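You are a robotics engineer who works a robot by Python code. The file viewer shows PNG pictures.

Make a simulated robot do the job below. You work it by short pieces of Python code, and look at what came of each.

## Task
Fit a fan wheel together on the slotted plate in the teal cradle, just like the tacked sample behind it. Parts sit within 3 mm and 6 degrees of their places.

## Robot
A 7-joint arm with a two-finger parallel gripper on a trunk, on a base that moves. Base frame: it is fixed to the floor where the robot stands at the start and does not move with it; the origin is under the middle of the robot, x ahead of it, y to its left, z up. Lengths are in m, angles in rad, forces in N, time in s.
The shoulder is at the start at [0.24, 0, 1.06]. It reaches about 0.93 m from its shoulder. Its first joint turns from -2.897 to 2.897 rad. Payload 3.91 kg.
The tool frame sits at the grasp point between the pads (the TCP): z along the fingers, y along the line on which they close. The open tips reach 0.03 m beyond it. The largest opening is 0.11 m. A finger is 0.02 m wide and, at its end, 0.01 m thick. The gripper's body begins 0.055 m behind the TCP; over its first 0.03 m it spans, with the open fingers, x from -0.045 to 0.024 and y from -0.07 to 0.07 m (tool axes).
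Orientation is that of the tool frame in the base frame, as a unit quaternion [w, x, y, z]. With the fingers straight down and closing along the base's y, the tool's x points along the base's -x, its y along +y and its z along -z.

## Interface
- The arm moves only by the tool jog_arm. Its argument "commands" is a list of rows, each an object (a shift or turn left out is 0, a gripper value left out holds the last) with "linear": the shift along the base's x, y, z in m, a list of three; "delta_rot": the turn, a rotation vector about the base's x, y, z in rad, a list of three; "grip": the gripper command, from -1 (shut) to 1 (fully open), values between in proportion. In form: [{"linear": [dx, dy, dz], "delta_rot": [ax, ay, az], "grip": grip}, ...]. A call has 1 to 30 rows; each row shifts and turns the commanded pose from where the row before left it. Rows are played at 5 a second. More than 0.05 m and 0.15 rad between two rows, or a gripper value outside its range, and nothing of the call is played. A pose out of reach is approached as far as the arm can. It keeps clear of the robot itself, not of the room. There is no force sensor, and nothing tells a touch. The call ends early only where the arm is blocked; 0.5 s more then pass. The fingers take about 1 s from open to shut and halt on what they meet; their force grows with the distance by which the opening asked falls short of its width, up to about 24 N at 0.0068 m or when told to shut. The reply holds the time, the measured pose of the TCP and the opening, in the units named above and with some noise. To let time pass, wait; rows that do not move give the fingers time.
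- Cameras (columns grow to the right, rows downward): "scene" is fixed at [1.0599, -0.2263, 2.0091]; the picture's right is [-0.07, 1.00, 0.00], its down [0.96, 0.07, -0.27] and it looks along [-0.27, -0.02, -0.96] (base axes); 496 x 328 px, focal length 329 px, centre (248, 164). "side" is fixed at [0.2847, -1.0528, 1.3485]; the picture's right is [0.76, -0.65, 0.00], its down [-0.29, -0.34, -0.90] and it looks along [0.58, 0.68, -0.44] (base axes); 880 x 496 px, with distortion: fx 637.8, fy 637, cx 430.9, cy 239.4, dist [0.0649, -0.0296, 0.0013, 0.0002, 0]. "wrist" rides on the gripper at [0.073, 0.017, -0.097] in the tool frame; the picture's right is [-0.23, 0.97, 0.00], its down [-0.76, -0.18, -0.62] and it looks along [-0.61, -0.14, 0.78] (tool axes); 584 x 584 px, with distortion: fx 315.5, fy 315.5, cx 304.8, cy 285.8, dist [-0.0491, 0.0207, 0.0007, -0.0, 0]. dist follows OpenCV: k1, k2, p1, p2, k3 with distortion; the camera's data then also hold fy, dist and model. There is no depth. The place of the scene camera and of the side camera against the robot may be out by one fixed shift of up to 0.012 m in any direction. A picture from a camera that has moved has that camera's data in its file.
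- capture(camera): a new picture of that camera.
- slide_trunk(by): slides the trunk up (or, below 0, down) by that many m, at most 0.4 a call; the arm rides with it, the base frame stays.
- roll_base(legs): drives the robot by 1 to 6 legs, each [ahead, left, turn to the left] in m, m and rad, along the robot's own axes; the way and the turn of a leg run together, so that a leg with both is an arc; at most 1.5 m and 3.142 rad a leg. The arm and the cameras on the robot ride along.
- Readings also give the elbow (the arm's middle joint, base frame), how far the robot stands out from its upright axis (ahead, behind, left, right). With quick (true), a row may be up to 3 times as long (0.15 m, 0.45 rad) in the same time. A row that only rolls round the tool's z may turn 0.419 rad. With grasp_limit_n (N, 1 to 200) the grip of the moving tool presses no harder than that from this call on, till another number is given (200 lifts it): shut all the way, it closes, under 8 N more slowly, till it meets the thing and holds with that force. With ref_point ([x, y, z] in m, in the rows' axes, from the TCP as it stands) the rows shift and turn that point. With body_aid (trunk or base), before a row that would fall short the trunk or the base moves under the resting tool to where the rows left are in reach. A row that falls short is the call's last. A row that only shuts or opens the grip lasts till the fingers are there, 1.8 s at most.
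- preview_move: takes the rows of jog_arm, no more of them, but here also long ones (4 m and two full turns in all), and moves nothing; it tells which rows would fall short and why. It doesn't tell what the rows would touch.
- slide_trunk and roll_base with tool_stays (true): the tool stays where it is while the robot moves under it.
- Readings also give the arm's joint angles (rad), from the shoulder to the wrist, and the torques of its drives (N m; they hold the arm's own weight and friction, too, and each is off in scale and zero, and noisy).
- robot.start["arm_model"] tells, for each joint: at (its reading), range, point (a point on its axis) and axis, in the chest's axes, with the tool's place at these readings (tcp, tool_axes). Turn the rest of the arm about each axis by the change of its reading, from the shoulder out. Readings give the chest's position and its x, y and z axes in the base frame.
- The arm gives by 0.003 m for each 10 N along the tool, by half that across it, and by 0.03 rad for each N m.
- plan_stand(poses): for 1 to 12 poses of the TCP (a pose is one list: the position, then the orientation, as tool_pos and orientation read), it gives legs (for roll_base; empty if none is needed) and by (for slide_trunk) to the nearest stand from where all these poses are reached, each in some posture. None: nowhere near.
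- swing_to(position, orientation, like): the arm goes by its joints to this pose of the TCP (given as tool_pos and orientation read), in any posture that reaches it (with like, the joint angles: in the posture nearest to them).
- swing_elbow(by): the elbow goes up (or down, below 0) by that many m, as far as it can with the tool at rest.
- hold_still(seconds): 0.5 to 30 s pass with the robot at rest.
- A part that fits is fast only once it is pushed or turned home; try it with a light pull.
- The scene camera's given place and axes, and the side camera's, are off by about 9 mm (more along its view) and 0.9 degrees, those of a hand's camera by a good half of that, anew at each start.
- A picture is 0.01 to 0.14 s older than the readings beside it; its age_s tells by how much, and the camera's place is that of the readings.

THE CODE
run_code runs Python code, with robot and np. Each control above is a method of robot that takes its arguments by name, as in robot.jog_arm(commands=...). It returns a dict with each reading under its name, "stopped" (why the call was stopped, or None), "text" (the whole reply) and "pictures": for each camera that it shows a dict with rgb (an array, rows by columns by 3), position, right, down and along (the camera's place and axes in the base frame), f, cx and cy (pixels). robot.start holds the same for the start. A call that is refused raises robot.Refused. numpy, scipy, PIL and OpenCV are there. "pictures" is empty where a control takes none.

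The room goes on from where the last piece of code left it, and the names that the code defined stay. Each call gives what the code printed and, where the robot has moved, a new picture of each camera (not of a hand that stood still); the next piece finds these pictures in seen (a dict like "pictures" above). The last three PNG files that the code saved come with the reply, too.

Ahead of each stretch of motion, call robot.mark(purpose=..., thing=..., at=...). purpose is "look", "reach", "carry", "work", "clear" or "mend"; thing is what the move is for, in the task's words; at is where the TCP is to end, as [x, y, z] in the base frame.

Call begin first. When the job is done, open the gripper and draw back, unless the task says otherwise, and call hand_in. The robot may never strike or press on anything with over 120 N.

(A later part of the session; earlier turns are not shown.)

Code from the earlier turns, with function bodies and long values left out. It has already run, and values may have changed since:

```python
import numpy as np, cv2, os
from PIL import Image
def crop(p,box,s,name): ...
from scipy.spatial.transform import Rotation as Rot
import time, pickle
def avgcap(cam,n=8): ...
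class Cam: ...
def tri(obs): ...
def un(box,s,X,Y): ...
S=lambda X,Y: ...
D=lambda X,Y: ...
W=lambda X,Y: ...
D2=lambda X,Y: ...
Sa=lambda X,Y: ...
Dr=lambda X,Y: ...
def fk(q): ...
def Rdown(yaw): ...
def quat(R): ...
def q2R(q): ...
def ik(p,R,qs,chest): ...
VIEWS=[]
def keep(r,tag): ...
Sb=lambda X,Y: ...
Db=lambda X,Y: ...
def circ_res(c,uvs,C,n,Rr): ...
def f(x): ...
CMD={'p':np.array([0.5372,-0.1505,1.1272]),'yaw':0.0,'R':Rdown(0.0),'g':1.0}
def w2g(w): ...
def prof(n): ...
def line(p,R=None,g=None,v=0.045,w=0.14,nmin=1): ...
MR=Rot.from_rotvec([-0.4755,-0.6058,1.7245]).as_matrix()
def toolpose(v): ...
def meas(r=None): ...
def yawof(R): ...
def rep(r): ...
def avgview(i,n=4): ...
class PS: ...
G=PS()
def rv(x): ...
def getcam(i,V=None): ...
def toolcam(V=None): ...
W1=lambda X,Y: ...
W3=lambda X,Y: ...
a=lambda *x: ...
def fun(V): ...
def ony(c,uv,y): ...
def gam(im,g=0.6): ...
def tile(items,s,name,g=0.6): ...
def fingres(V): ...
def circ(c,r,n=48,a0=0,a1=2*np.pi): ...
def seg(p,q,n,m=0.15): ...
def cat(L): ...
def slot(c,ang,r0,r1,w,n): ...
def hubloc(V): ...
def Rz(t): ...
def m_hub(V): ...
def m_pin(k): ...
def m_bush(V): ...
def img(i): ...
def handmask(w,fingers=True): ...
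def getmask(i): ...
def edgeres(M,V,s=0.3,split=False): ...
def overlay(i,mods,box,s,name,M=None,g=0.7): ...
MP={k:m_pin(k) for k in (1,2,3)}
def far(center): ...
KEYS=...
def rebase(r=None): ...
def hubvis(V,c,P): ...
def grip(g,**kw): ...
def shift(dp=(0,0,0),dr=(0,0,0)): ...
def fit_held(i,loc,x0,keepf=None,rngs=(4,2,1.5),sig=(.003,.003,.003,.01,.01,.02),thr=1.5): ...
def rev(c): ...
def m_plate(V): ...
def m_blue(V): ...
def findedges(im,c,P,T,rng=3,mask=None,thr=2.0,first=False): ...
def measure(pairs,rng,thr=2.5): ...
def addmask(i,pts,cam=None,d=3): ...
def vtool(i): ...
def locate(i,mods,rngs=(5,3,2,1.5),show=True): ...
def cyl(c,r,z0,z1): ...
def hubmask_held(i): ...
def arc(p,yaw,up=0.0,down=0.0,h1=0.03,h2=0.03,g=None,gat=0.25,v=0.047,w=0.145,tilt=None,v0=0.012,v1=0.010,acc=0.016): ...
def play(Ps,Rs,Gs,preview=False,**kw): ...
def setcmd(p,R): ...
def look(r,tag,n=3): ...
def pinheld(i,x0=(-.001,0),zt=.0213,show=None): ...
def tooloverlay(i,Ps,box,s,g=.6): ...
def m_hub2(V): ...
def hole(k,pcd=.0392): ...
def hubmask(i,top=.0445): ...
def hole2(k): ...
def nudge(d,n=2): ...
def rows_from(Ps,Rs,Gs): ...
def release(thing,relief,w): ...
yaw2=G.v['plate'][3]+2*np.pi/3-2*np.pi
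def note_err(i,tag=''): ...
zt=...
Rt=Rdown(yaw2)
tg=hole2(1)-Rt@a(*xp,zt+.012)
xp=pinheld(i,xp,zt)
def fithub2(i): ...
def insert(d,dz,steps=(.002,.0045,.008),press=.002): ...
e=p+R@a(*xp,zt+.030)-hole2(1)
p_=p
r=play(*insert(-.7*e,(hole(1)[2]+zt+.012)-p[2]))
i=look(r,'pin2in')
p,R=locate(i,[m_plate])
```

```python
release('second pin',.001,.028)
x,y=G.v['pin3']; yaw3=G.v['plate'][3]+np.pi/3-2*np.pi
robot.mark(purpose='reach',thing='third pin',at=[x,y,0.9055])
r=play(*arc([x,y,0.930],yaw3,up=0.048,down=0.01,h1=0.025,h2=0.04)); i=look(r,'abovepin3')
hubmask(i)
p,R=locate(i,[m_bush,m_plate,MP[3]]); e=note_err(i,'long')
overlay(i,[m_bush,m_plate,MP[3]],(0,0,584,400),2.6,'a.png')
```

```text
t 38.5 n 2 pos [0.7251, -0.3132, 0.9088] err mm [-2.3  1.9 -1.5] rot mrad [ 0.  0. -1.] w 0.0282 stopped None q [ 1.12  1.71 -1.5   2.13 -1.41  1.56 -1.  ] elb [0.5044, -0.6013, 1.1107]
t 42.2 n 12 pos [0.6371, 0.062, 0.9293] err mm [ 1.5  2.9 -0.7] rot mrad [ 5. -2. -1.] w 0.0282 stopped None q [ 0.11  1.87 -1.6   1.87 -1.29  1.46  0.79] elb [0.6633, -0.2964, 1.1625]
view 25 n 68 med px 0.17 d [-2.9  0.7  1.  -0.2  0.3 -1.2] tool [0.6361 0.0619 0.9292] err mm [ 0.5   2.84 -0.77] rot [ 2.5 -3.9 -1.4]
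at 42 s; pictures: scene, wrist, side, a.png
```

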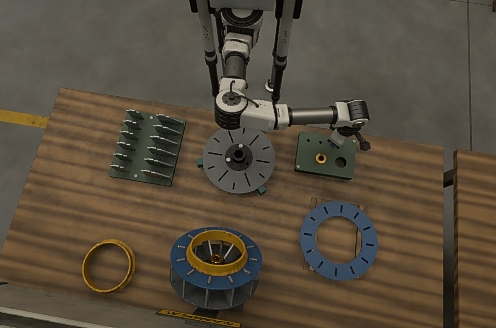

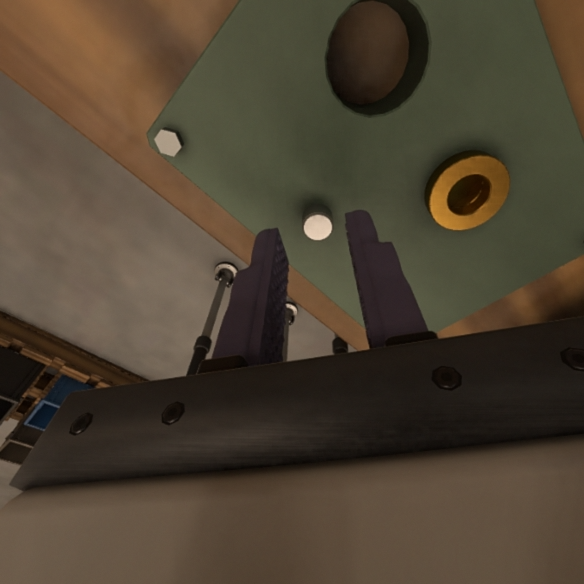

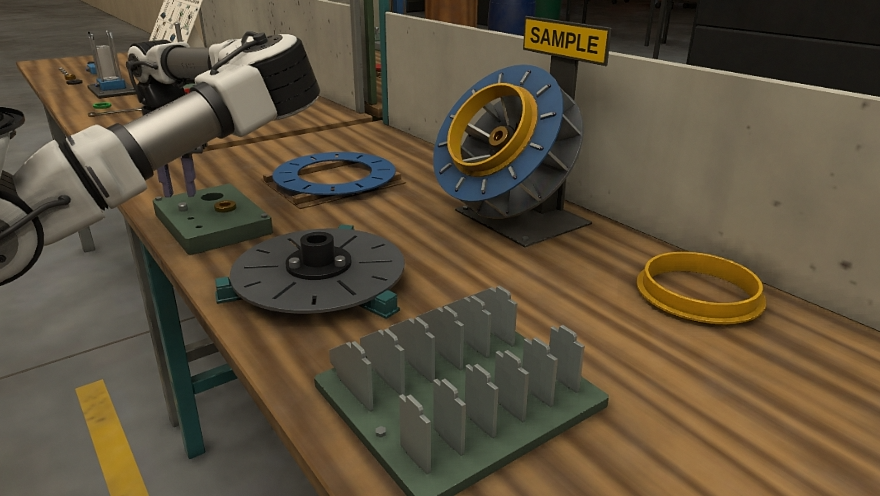

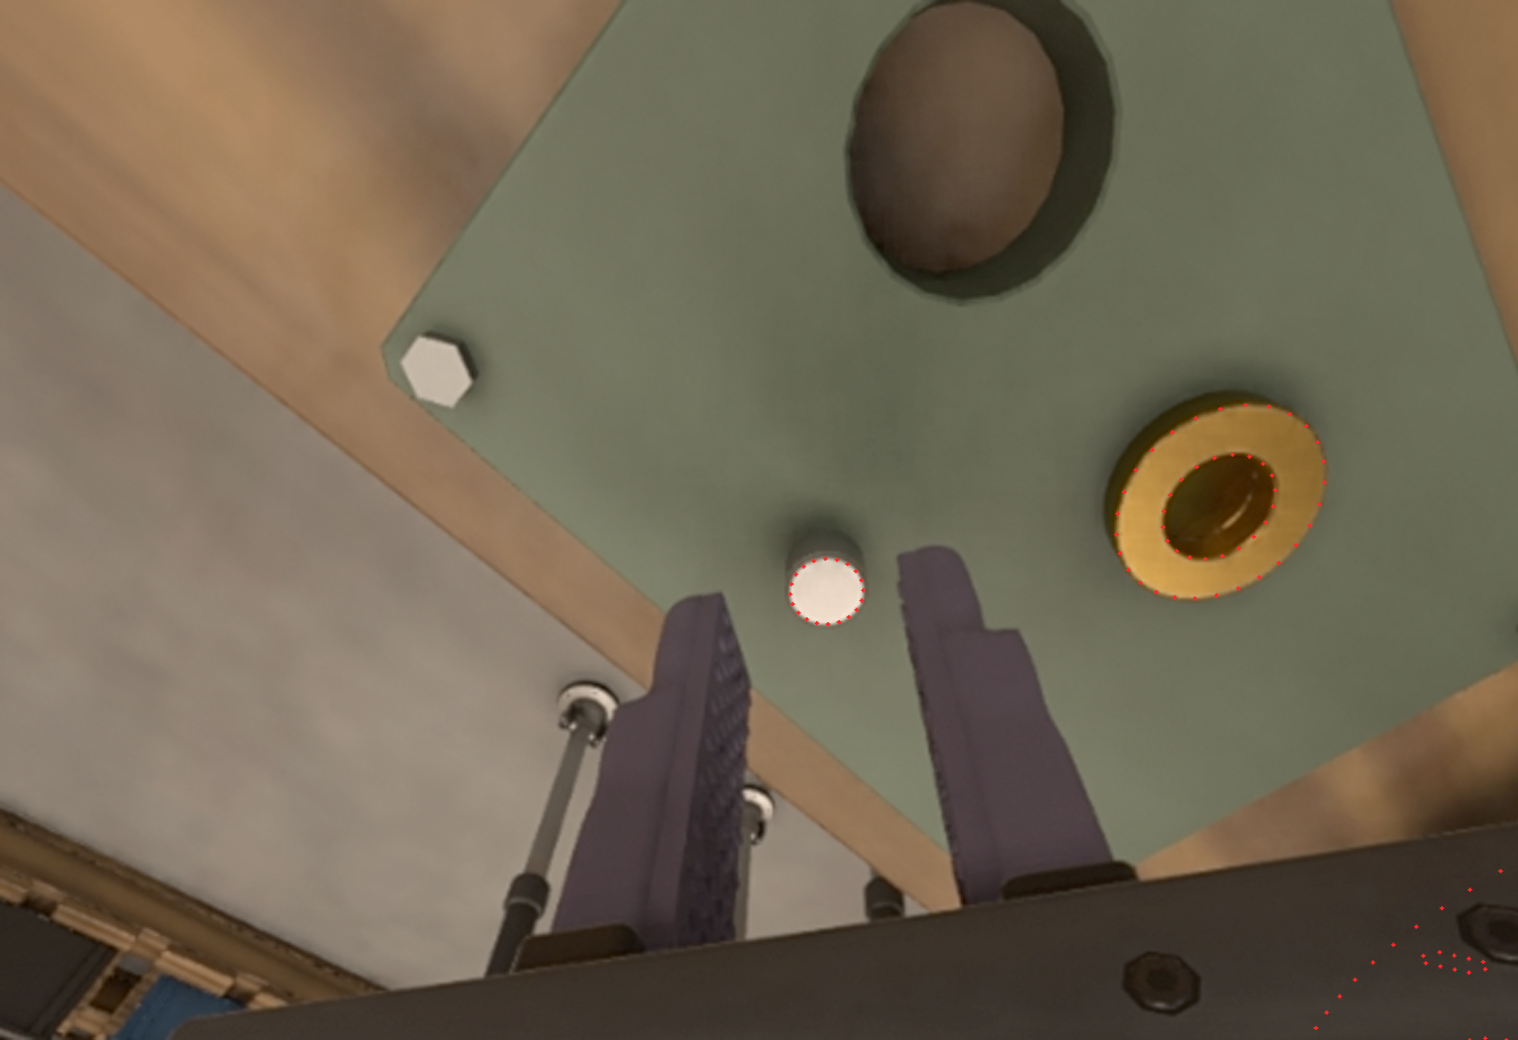

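```python
r=play(*line(a(x,y,0.9058)-0.7*e,Rdown(yaw3),v=0.010)); i=look(r,'atpin3')
p,R=locate(i,[m_bush,MP[3]]); note_err(i,'down')
q=R.T@(a(x,y,G.v['pindim'][0])-p); print('pin in tool',(q*1e3).round(2))
if abs(q[0])<.003 and abs(q[1])<.003 and .019<q[2]<.0235:
    r=grip(-1); i=look(r,'pin3grip'); zt=q[2]; xp=pinheld(i,q[:2],zt); print(xp,zt)
    Image.fromarray(tooloverlay(i,np.r_[circ(a(*xp,zt),.00705,24)[0],circ(a(*xp,zt+.012),.008,24)[0]],(285,200,345,275),12)).save('a.png')
```

```text
t 43.4 n 4 pos [0.6365, 0.0587, 0.9075] err mm [1.3 1.6 1.2] rot mrad [ 5. -2. -1.] w 0.0282 stopped None q [ 0.12  1.84 -1.63  1.9  -1.33  1.42  0.8 ] elb [0.6692, -0.2997, 1.1541]
view 26 n 68 med px 0.25 d [-3.1  1.  -0.3  1.1 -0.9 -3.9] tool [0.6359 0.0586 0.9064] err mm [0.72 1.5  0.03] rot [ 3.4 -1.9 -3.5]
pin in tool [ 0.1  -0.58 21.89]
grip t 44.6 w 0.0145 pos [0.6364, 0.0586, 0.9074] None
[ 0.0001 -0.    ] 0.02189018056853963
at 45 s; pictures: scene, wrist, side, a.png
```

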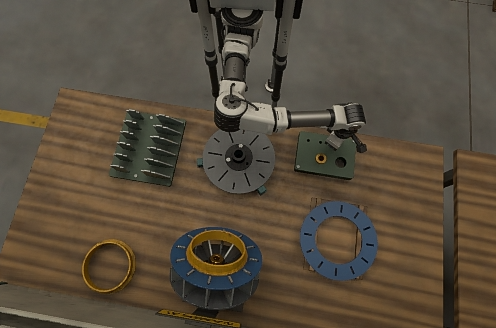

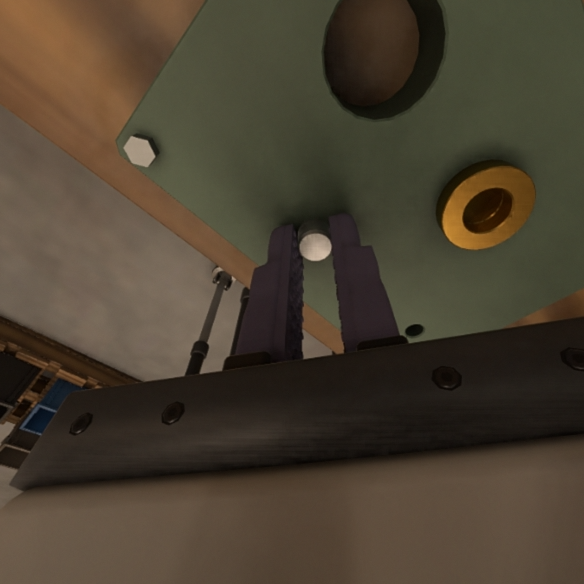

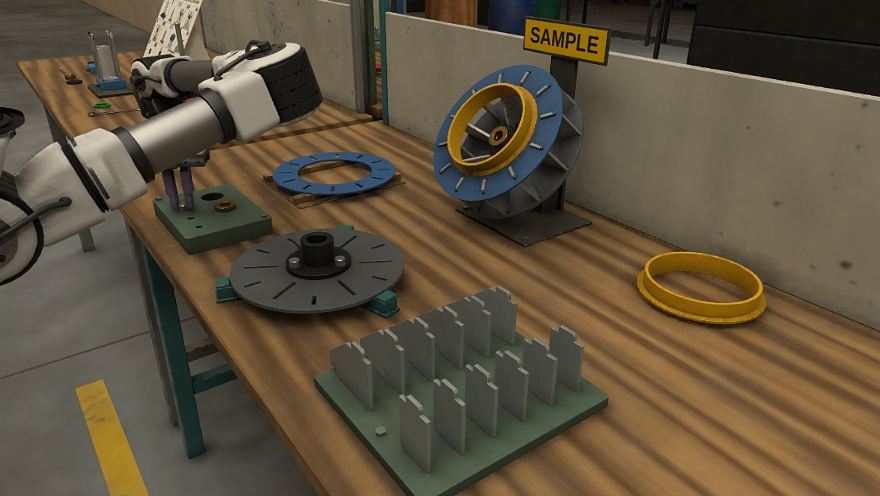

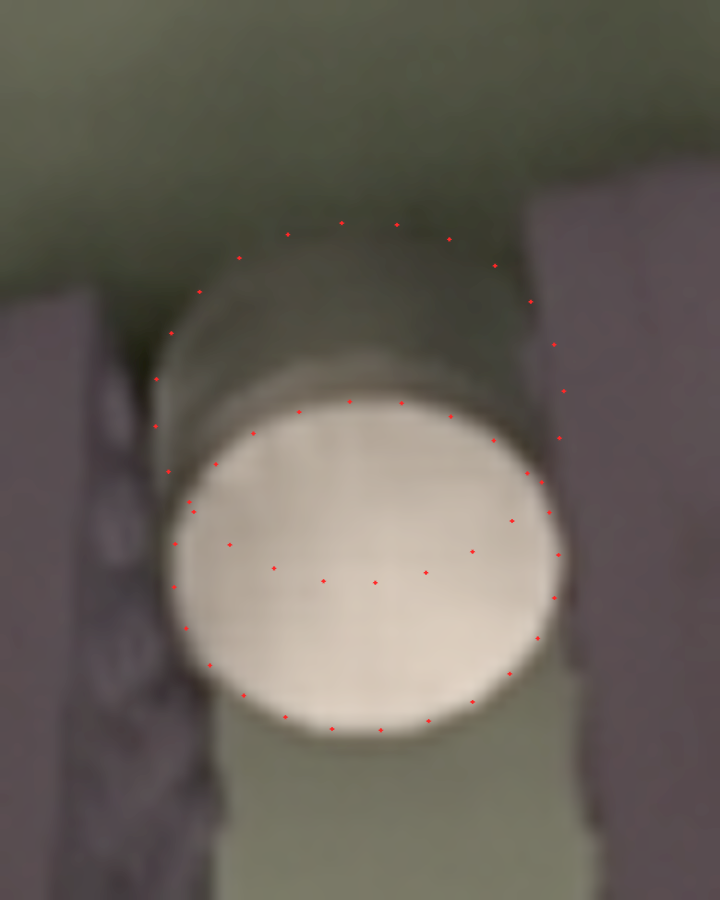

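```python
Rt=Rdown(yaw3); tg=hole2(2)-Rt@a(*xp,zt+.012)
robot.mark(purpose='carry',thing='third pin',at=tg.tolist())
r=play(*arc(tg+[0,-.0008,.025],yaw3,up=0.03,down=0.025,h1=0.04,h2=0.025,v1=0.004,acc=0.010)); i=look(r,'pin3hover'); hubmask(i); p,R=locate(i,[m_plate]); note_err(i,'long')
xp=pinheld(i,xp,zt); fithub2(i); print(xp,'tip - hole',((p+R@a(*xp,zt+.030)-hole2(2))*1e3).round(2))
overlay(i,[m_plate,m_hub2],(100,20,500,380),3,'a.png')
```

```text
t 47.6 n 12 pos [0.7356, -0.2481, 0.9358] err mm [ 1.   0.2 -1.3] rot mrad [ 5. -2. -1.] w 0.0145 stopped None q [ 0.95  1.78 -1.47  2.07 -1.34  1.56  0.18] elb [0.5518, -0.564, 1.1378]
view 28 n 162 med px 0.19 d [-1.5  0.1 -0.2  1.   1.3  0.5] tool [ 0.7352 -0.2473  0.9366] err mm [ 0.58  0.97 -0.44] rot [ 2.7 -1.2 -0.2]
hub2 - plate [0.28 0.05 8.34 8.91]
[-0. -0.] tip - hole [0.54 0.2  6.55]
at 48 s; pictures: scene, wrist, side, a.png
```

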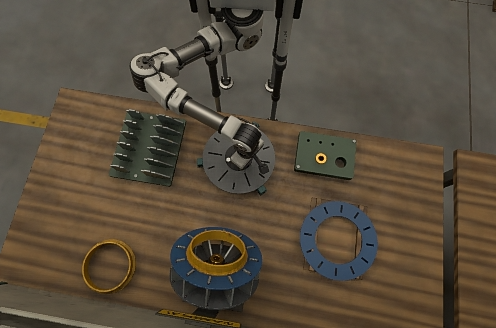

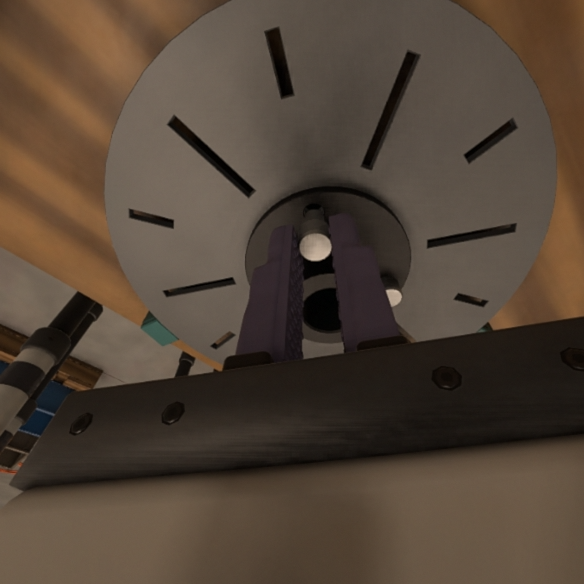

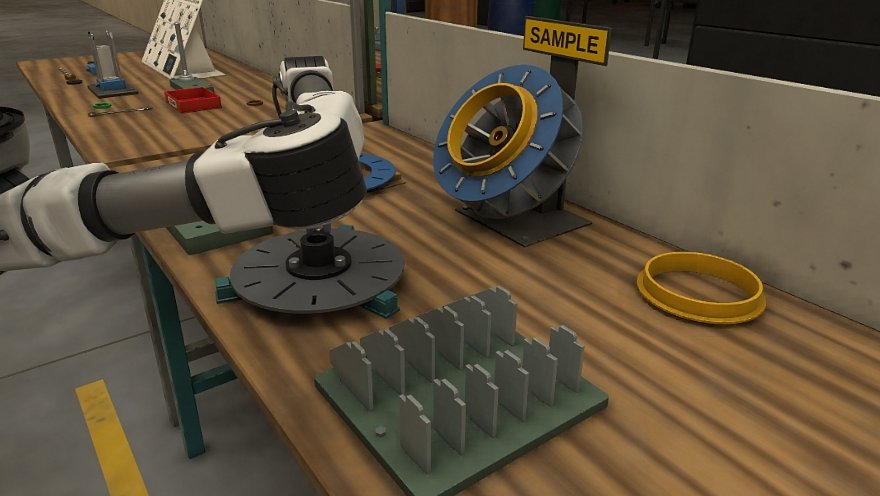

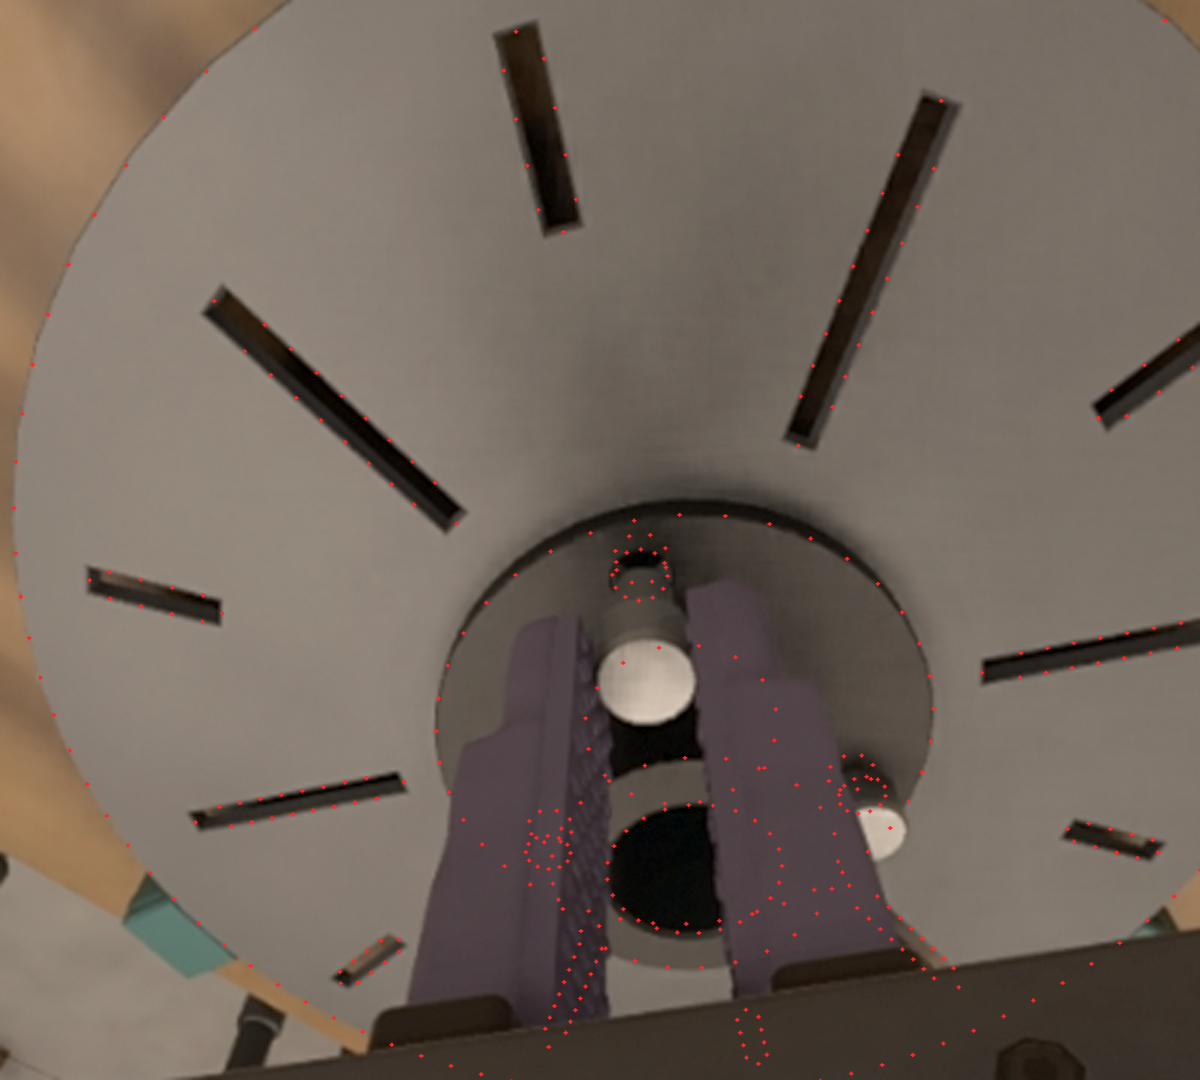

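```python
e=p+R@a(*xp,zt+.030)-hole2(2); p_=p
r=play(*insert(-.7*e,(hole(2)[2]+zt+.012)-p[2],steps=(.003,.006,.009,.013))); i=look(r,'pin3in'); hubmask(i); p,R=locate(i,[m_plate])
print('moved',((p-p_)*1e3).round(2),'head - hole',((p+R@a(*xp,zt+.012)-hole2(2))*1e3).round(2),pinheld(i,xp,zt),r['joint torques'])
```

```text
t 49.2 n 7 pos [0.7343, -0.2466, 0.9122] err mm [0.  1.8 1.8] rot mrad [ 6. -3. -1.] w 0.0145 stopped None q [ 0.95  1.75 -1.52  2.09 -1.39  1.52  0.19] elb [0.5533, -0.5588, 1.1282]
view 29 n 140 med px 0.22 d [-2.4  1.  -0.6  0.7  2.5 -1.7] tool [ 0.7341 -0.2475  0.912 ] err mm [-0.11  0.9   1.61] rot [ 2.5 -2.2 -0. ]
moved [ -1.07  -0.22 -24.67] head - hole [-0.52 -0.07 -0.12] [-0.0001  0.0001] [0.02, 11.41, 9.81, -0.92, 0.12, -0.21, -0.08]
at 49 s; pictures: scene, wrist, side
```

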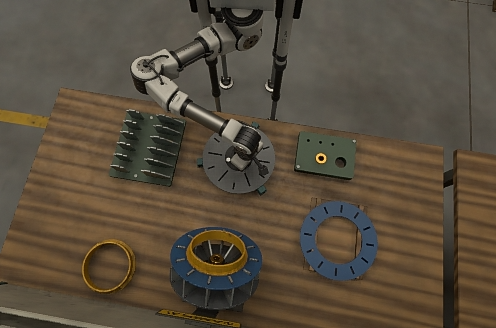

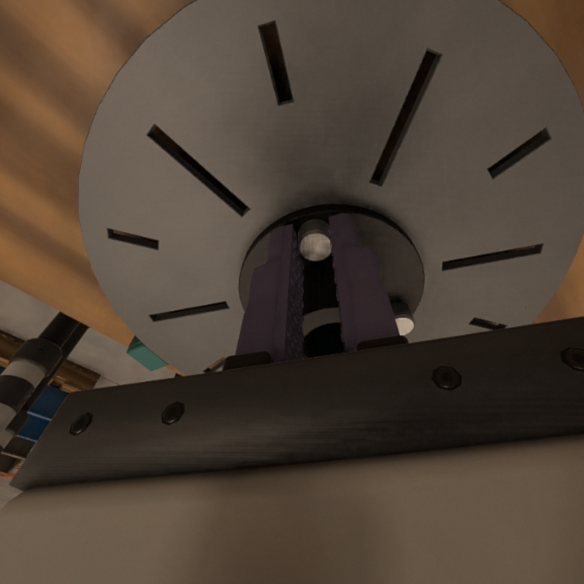

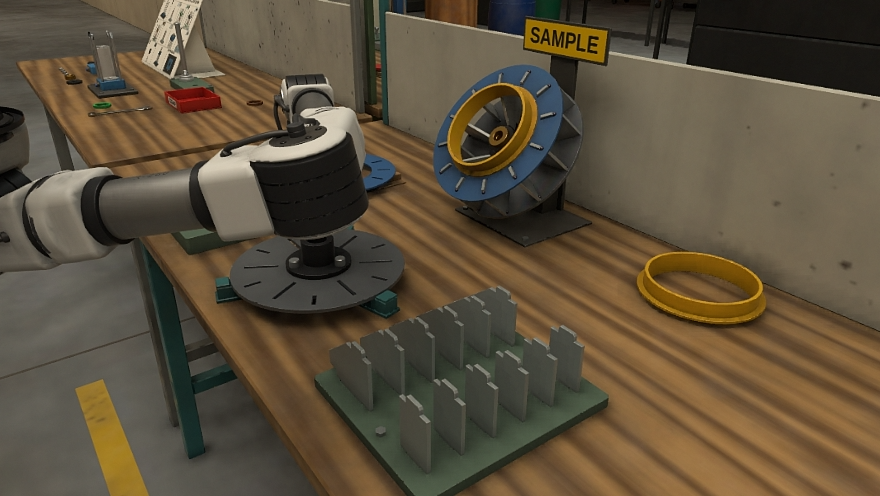

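```python
release('third pin',.0015,.028)
x,y,zb=G.v['bush']; yawb=G.v['plate'][3]-np.pi-np.pi/2
robot.mark(purpose='reach',thing='brass bush',at=[x,y,0.9045])
r=play(*arc([x,y-.001,0.927],yawb,up=0.03,down=0.01,h1=0.025,h2=0.03,g=w2g(.054))); i=look(r,'abovebush')
hubmask(i)
def m_trayholes(V):
    z=V['trayh'][0]; return cat([circ(a(*V['pin%d'%k],z),V['trayh'][1],12) for k in (1,2,3)]+[circ(a(*V['hub'][:2],z),V['trayh'][2],32)])
G.add('trayh',[.8730,.0052,.0205])
p,R=locate(i,[m_bush,m_plate,m_trayholes]); e=note_err(i,'long')
overlay(i,[m_bush,m_plate,m_trayholes],(0,0,584,400),2.6,'a.png')
```

```text
t 50.1 n 2 pos [0.734, -0.2459, 0.9111] err mm [-0.3  2.5 -0.8] rot mrad [ 6. -3. -1.] w 0.0281 stopped None q [ 0.95  1.75 -1.52  2.09 -1.39  1.52  0.19] elb [0.5534, -0.562, 1.1278]
t 52.4 n 9 pos [0.6968, 0.0157, 0.9248] err mm [ 1.1  1.2 -2.2] rot mrad [4. 4. 0.] w 0.0544 stopped None q [ 0.25  1.78 -1.55  1.83 -1.36  1.53  0.11] elb [0.6686, -0.3451, 1.1341]
view 30 n 87 med px 0.28 d [-2.3  1.1 -1.1  0.3  6.   2.9] tool [0.6963 0.0153 0.9241] err mm [ 0.65  0.79 -2.92] rot [4.  6.5 4.3]
at 52 s; pictures: scene, wrist, side, a.png
```

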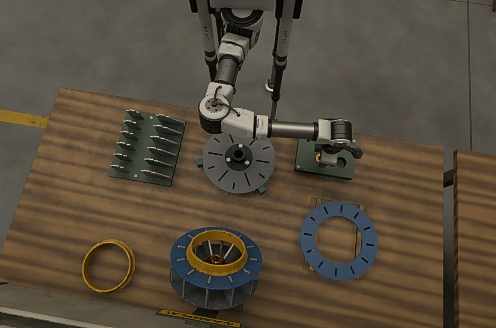

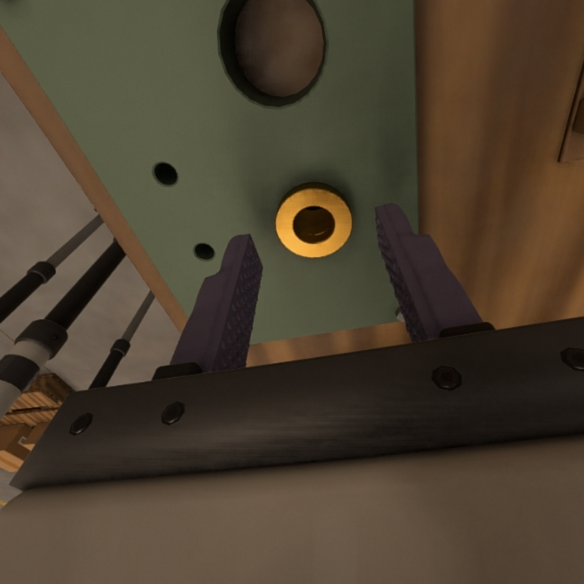

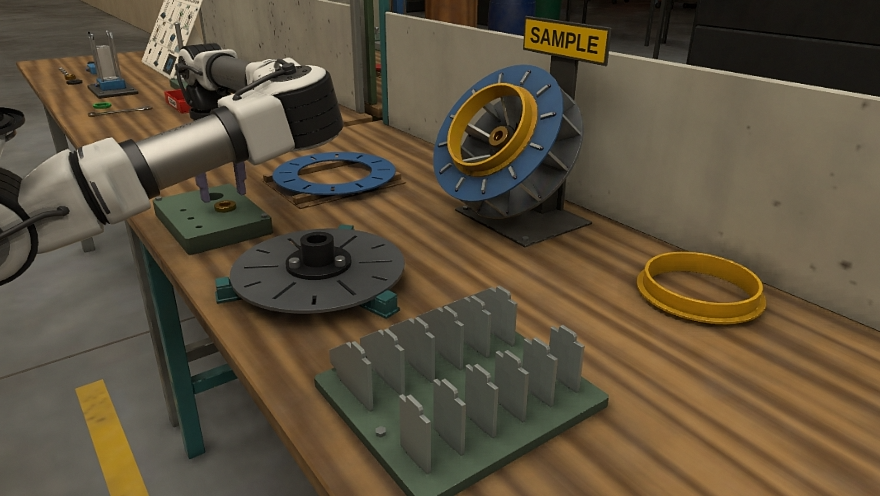

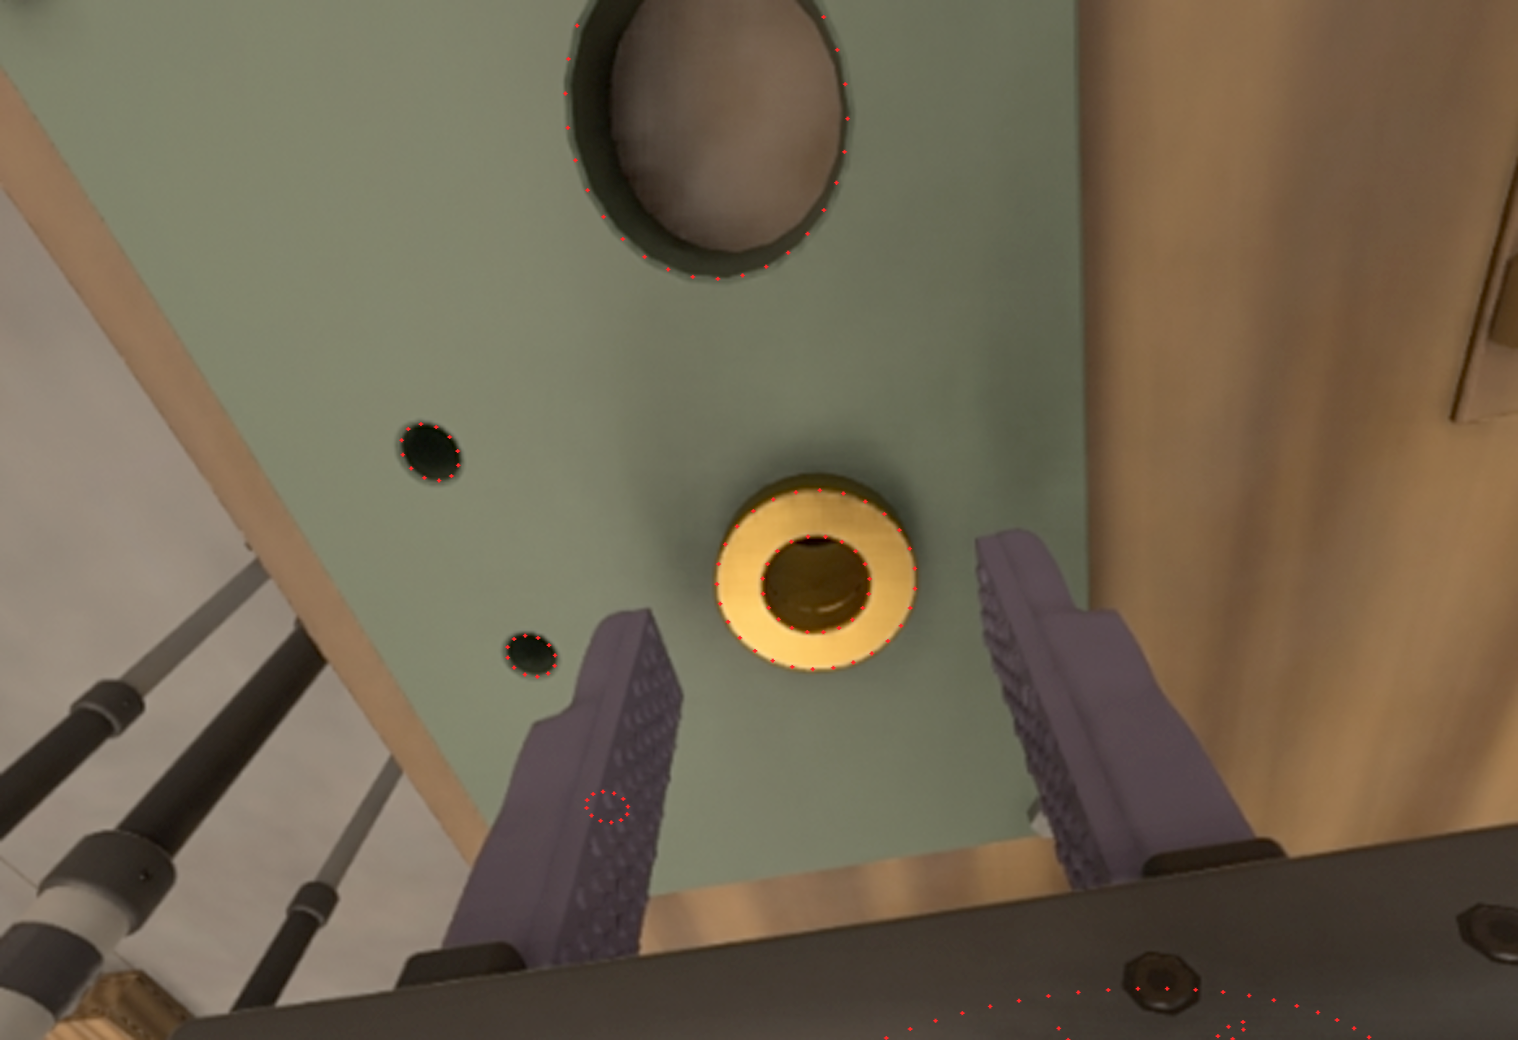

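```python
oldC=toolcam()
dt=np.array([q2R(v['ori']).T@(Cam(v).pos-v['tool_pos']) for v in VIEWS]); dr=Rot.from_matrix([q2R(v['ori']).T@Cam(v).R for v in VIEWS])
print('MT',dt.mean(0),dt.std(0),(dr.mean()*Rot.from_matrix(MR).inv()).as_rotvec(),(dr*dr.mean().inv()).as_rotvec().std(0))
oldposes={i:vtool(i) for i in range(len(VIEWS)) if 'v%d'%i in G.v}
MT=dt.mean(0); MR=dr.mean().as_matrix()
def camtool(v):
    c=Cam(v); R=c.R@MR.T; return c.pos-R@MT,R
def toolpose(v):
    p,R=camtool(v)
    if v.get('tool_pos') is None: return p,R
    p2,R2=np.array(v['tool_pos']),q2R(v['ori']); w=Rot.from_matrix(R2@R.T).as_rotvec()
    return (p+p2)/2,rv(w*.5)@R
for v in VIEWS: v['_t']=toolpose(v)
G.v['mount']=np.r_[oldC.pos-MT,Rot.from_matrix(oldC.R@MR.T).as_rotvec()]
VS=[.0007]*3+[.0018]*3
for i,(p,R) in oldposes.items():
    p0,R0=VIEWS[i]['_t']; G.add('v%d'%i,np.zeros(6),VS); G.v['v%d'%i]=np.r_[p-p0,Rot.from_matrix(R@R0.T).as_rotvec()]
for i in (10,11,13): hubmask(i)
PAIRS=[(i,m_plate) for i in ['scene','side',0,1,2,3,4,6,7,8,10,11,13,14,15,17,22,24,28,29]]+[(i,m_blue) for i in ['scene','side',1,2,3,6]]+[(i,m_hub,hubvis) for i in [0,3,4]]+[(i,m_bush) for i in [0,3,4,10,13,19,20,25,26,30]]
PAIRS+=[(i,MP[k]) for i in [0,1,3,4,6,10] for k in (1,2,3)]+[(i,MP[k]) for i in [11,13,19,20] for k in (2,3)]+[(i,MP[3]) for i in (25,26)]
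USED=sorted({p[0] for p in PAIRS if not isinstance(p[0],str)}); VK=['v%d'%i for i in USED]
t=time.time(); M=measure(PAIRS,1.6); o=G.solve(KEYS+VK,lambda V:np.r_[edgeres(M,V),fingres(V)],fs=1.5); print(time.time()-t)
for k in KEYS: print(k,G.v[k].round(5).tolist(),(G.sd[k]*1e3).round(2))
print(toolcam().pos,oldC.pos,Rot.from_matrix(toolcam().R@oldC.R.T).as_rotvec())
for i in USED:
    v=VIEWS[i]; p,R=vtool(i); t,Rq,_=fk(np.array(v['q']))
    print(i,round(yawof(R),2),(G.v['v%d'%i]*1e3).round(1),'fk',((t+v['chest']-p)*1e3).round(1),(Rot.from_matrix(Rq@R.T).as_rotvec()*1e3).round(1))
```

```text
MT [ 0.0721  0.017  -0.0967] [0.0011 0.0013 0.0009] [-0.0034 -0.0004 -0.0018] [0.0017 0.0016 0.0014]
66.4585235118866
mount [-0.00045, -0.00467, 0.00098, 0.00223, -0.00221, 0.0004] [0.21 0.12 0.86 0.44 0.48 0.83]
scene [0.00757, 0.00282, -0.00335, 0.00332, 0.00844, 0.00235] [3.02 2.76 1.5  2.3  2.6  0.99]
side [-0.00804, -0.00195, -0.011, 0.0031, -0.00309, -0.00166] [0.93 0.98 1.09 0.46 0.44 0.88]
fing [0.00944, 0.00055, 0.0291] [0.09 0.16 0.85]
plate [0.71266, -0.28001, 0.86923, 3.05034] [0.23 0.23 0.88 0.82]
platedim [0.13174, 0.02002, 0.039, 0.00496, 0.06156, 0.11269, 0.09361, 0.11864, 0.00594] [0.11 0.07 0.08 0.05 0.06 0.1  0.08 0.11 0.01]
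blue [0.97565, 0.08254, 0.86071, 3.04987] [0.4  0.34 0.9  0.97]
bluedim [0.13199, 0.08, 0.09315, 0.11902, 0.00642] [0.13 0.09 0.15 0.16 0.08]
hub [0.70251, 0.08796, 0.8805, 3.05194] [0.28 0.23 0.93 1.61]
hubdim [0.04964, 0.02461, 0.01507, 0.03947, 0.00494, 0.03559] [0.1  0.06 0.04 0.09 0.04 0.14]
pin1 [0.62806, -0.03105] [0.2 0.2]
pin2 [0.63212, 0.01382] [0.21 0.2 ]
pin3 [0.63624, 0.05873] [0.22 0.22]
pindim [0.88374, 0.00702] [0.88 0.01]
bush [0.69645, 0.01511, 0.88047] [0.22 0.21 0.89]
bushdim [0.01874, 0.01024] [0.03 0.03]
[ 0.0717  0.0123 -0.0957] [ 0.0723  0.0129 -0.0967] [-0.0023 -0.0005 -0.0013]
0 -0.0 [ 0.6  0.5  0.9  0.2 -1.  -0.5] fk [ 1.   1.7 -1.9] [-0.4  0.4 -1.4]
1 -0.0 [ 1.3 -0.3 -0.6 -0.5  0.2 -1. ] fk [-0.5  0.8  0.7] [ 0.3 -0.7 -2.1]
2 -0.0 [-0.8  0.7 -0.2 -1.3  0.5 -0.9] fk [ 1.1 -0.7  0.1] [ 1.7  0.3 -2.4]
3 -0.09 [-0.  -0.7  0.8  2.4  0.1  1. ] fk [ 0.3  0.4 -0.1] [-1.1 -2.4 -3.7]
4 -0.1 [ 0.6  0.4  1.   0.7 -0.2  1.6] fk [ 0.4 -0.7 -1. ] [-0.6 -1.2 -1.2]
6 -0.1 [ 0.3  0.2 -0.7  0.3  0.8  0.6] fk [ 0.1 -0.1  0.5] [ 0.8 -1.7 -0.4]
7 -0.09 [ 0.2  0.2 -0.2  0.6 -0.4  0. ] fk [-0.1 -0.3  0.1] [ 0.6  1.2 -1.6]
8 -0.1 [ 0.3  0.5 -0.6 -0.9  0.1  0.5] fk [-0.2  0.  -0.2] [ 1.4  0.9 -0.6]
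10 -0.1 [ 0.7 -0.2  0.1  0.4 -1.3  2. ] fk [ 0.2  0.4 -0.4] [ 0.  -0.7 -1.6]
11 -0.09 [-1.4 -0.4  1.   0.5  0.1  1.7] fk [ 0.7 -0.2 -0.7] [-1.   0.4 -2.3]
13 -0.09 [-0.4 -0.2 -0.9  2.3 -1.   0.5] fk [ 0.8 -0.3  0.3] [-1.8  1.8 -3.3]
14 -0.1 [ 0.2 -0.7 -0.3  0.4 -0.3 -0.3] fk [0.2 0.1 0. ] [ 1.4 -0.4 -1.6]
15 -0.1 [-1.1 -0.5  0.7  0.4  0.1 -0.8] fk [ 0.  -0.  -1.3] [ 0.   0.1 -0.2]
17 -0.1 [ 0.1  0.4  0.3  0.3  1.9 -0. ] fk [-0.2  0.1 -0.6] [ 0.4 -1.5 -0.1]
19 -1.14 [ 0.6 -0.1 -0.8  0.2  0.6  0.3] fk [-0.8 -0.4 -0.3] [ 0.2 -0.1  0.9]
20 -1.14 [-0.3  0.5  1.2 -0.8  0.6  0.1] fk [-0.2 -0.8 -1.1] [ 0.8 -1.6  0.3]
22 -1.14 [-0.2 -0.3 -0.9 -1.1  2.  -1.7] fk [-0.7 -0.6 -0.3] [ 1.5 -0.8 -1.3]
24 -1.14 [ 0.2  0.1 -0.4  0.8  2.3  0.7] fk [-0.6 -0.2 -0.1] [ 0.2 -3.2  0.3]
25 -2.19 [-0.6 -0.1  0.6 -0.4 -0.4  0.1] fk [-1.4 -0.2  0.6] [-0.2  0.8 -3.4]
26 -2.19 [-0.5  0.  -0.7  0.3 -0.8 -1.4] fk [-1.1 -1.3  0.4] [-1.1 -0.2 -0.7]
28 -2.19 [ 0.4  0.   0.5 -0.4  1.3 -0.5] fk [-1.4 -1.5  0.3] [-0.2 -2.4 -2.6]
29 -2.19 [ 0.1 -0.4 -0.2 -1.1  2.2 -1.5] fk [-1.4 -1.   0.1] [-1.6 -1.8 -1.7]
30 -1.66 [-0.1  0.5 -0.6  0.4 -0.1 -0. ] fk [ 0.4 -0.2 -1.4] [ 0.2  0.8 -2.1]
at 52 s; pictures: none, as the robot has not moved
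```

```python
px,py,pz,pps=G.v['plate']; G.v['hub2']=a(px+.0001,py,pz+.0083,pps+.005); G.v['trayh'][0]=.8722
x,y,zb=G.v['bush']; p,R=vtool(30); e=p-CMD['p']; print(e)
r=play(*line(a(x,y,zb+.0228)-0.65*e,Rdown(yawb),v=0.010)); i=look(r,'atbush')
p,R=locate(i,[m_bush,m_trayholes]); note_err(i,'down')
q=R.T@(G.v['bush']-p); print('bush in tool',(q*1e3).round(2))
def bushloc(V): return cat([circ(a(0,0,0),V['bushdim'][0],36),circ(a(0,0,0),V['bushdim'][1],24)])
if abs(q[0])<.003 and abs(q[1])<.003 and .0205<q[2]<.0245:
    r=grip(-1); i=look(r,'bushgrip'); xb,sd,Pw,e_,n=fit_held(i,bushloc(G.v),[q[0],0,q[2],0,0,0],sig=(.002,.001,.0004,.01,.01,.001)); print(xb,sd,e_,n)
    Image.fromarray(tooloverlay(i,Pw,(245,180,385,300),8)).save('a.png')
```

```text
[ 0.0016  0.0013 -0.0025]
t 53.6 n 4 pos [0.697, 0.0144, 0.9042] err mm [ 1.6  0.1 -0.7] rot mrad [ 3.  3. -1.] w 0.0544 stopped None q [ 0.25  1.76 -1.58  1.84 -1.39  1.51  0.11] elb [0.6714, -0.3466, 1.124]
view 31 n 81 med px 0.35 d [0.3 0.7 0.  0.5 3.  3. ] tool [0.6972 0.0154 0.9042] err mm [ 1.72  1.17 -0.67] rot [3.3 6.1 1.8]
bush in tool [-0.46 -0.53 23.78]
grip t 54.6 w 0.0376 pos [0.6968, 0.0144, 0.9043] None
[ 0.     -0.0001  0.0238 -0.0006 -0.0011 -0.    ] [0.0002 0.     0.0003 0.0058 0.0057 0.001 ] 0.2975185589291092 50
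at 55 s; pictures: scene, wrist, side, a.png
```

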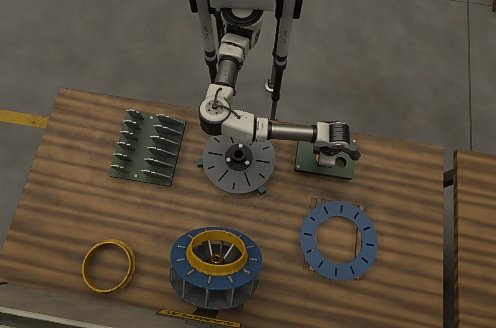

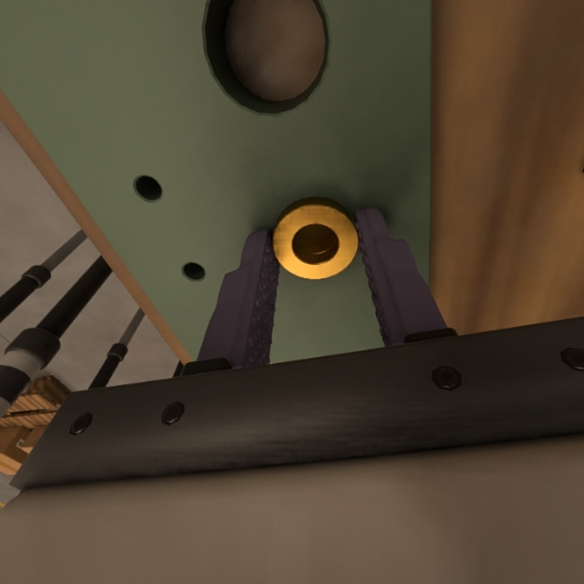

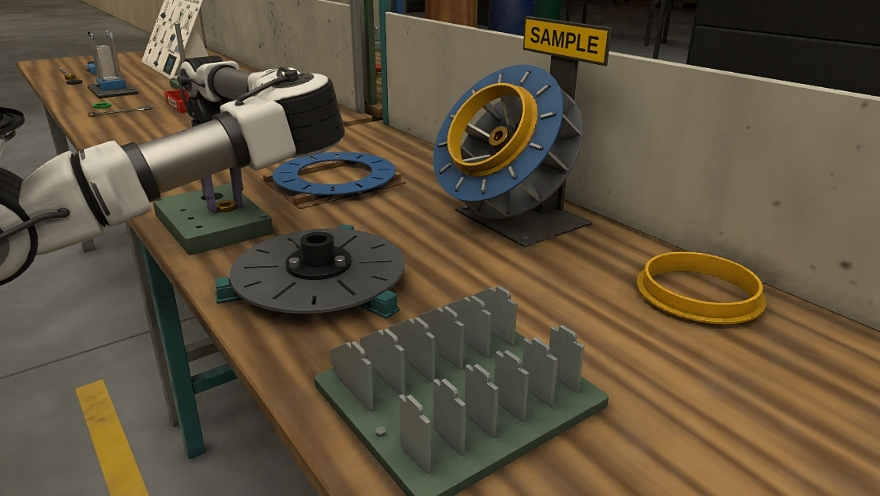

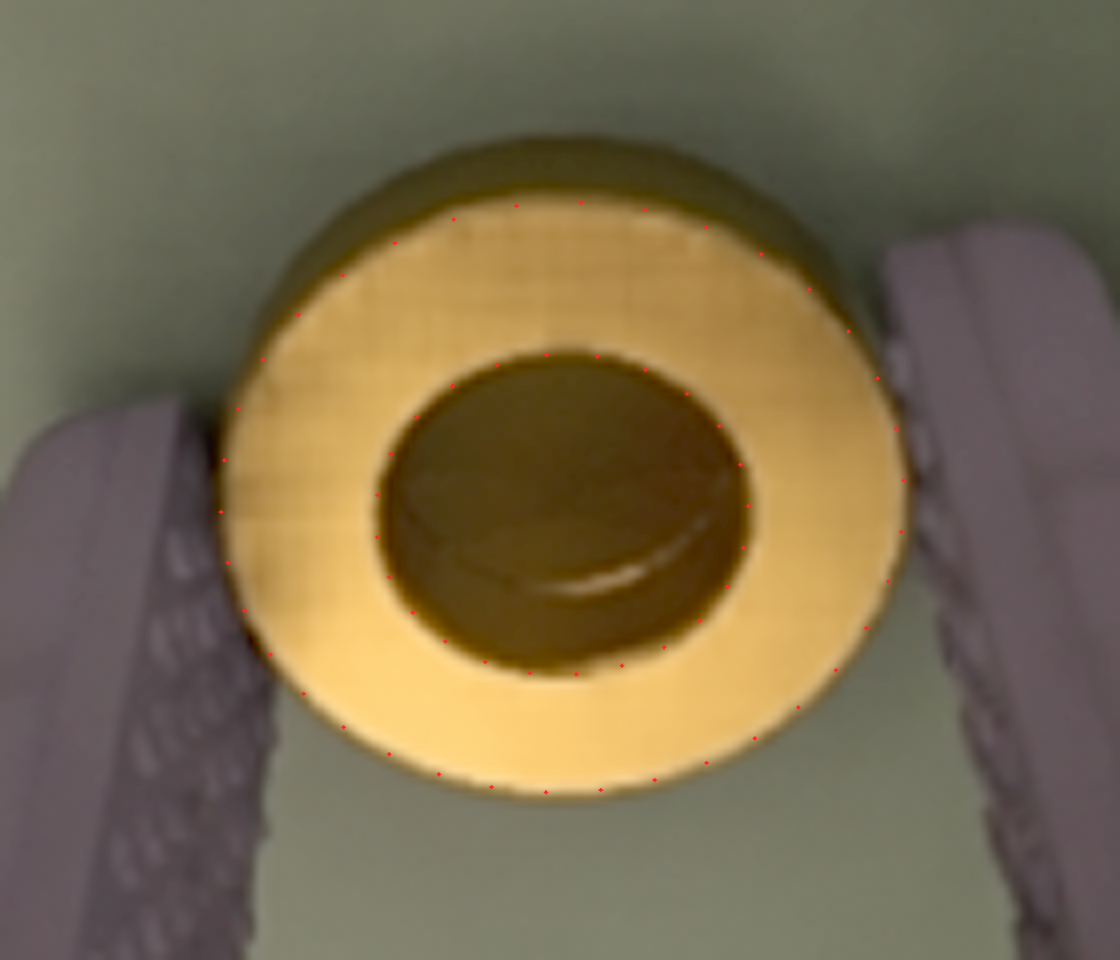

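```python
shift((.0008,.001,-.001),(.002,0,0))
bore=a(G.v['hub2'][0],G.v['hub2'][1],pz+.044)
tg=bore-Rdown(yawb)@a(xb[0],xb[1],xb[2]+.008)
robot.mark(purpose='carry',thing='brass bush',at=tg.tolist())
r=play(*arc(tg+[0,0,.038],yawb,up=0.04,down=0.01,h1=0.05,h2=0.025,v1=0.004,acc=0.012)); i=look(r,'bushhover'); hubmask(i); addmask(i,cyl((0,0),.02,.023,.065),toolcam()); p,R=locate(i,[m_plate]); note_err(i,'long')
m=VIEWS[i].pop('mask'); xb,sd,Pw,e_,n=fit_held(i,bushloc(G.v),xb,sig=(.002,.001,.0004,.01,.01,.001)); print(xb,e_,n); VIEWS[i]['mask']=m
print('flange - bore',((p+R@a(xb[0],xb[1],xb[2]+.008)-bore)*1e3).round(2))
Image.fromarray(tooloverlay(i,np.concatenate([Pw]+[circ(a(xb[0],xb[1],xb[2]+.008+L),.0145,9,-.7,.7)[0] for L in (.015,.02,.025,.03)]),(245,140,385,300),7)).save('a.png')
```

```text
t 57.2 n 11 pos [0.7136, -0.2789, 0.9826] err mm [ 0.7  1.1 -0.5] rot mrad [-1.  1. -1.] w 0.0376 stopped None q [ 1.04  1.74 -1.3   2.11 -1.29  1.71 -0.37] elb [0.5239, -0.5839, 1.128]
view 33 n 148 med px 0.1 d [ 0.7 -0.5  0.1 -0.3  0.9 -0.2] tool [ 0.7148 -0.2799  0.9827] err mm [ 1.92  0.18 -0.4 ] rot [-2.   2.7 -1. ]
[-0.     -0.0002  0.024  -0.0039  0.0019 -0.    ] 0.3036711093107398 50
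flange - bore [ 1.79  0.09 37.42]
at 57 s; pictures: scene, wrist, side, a.png
```

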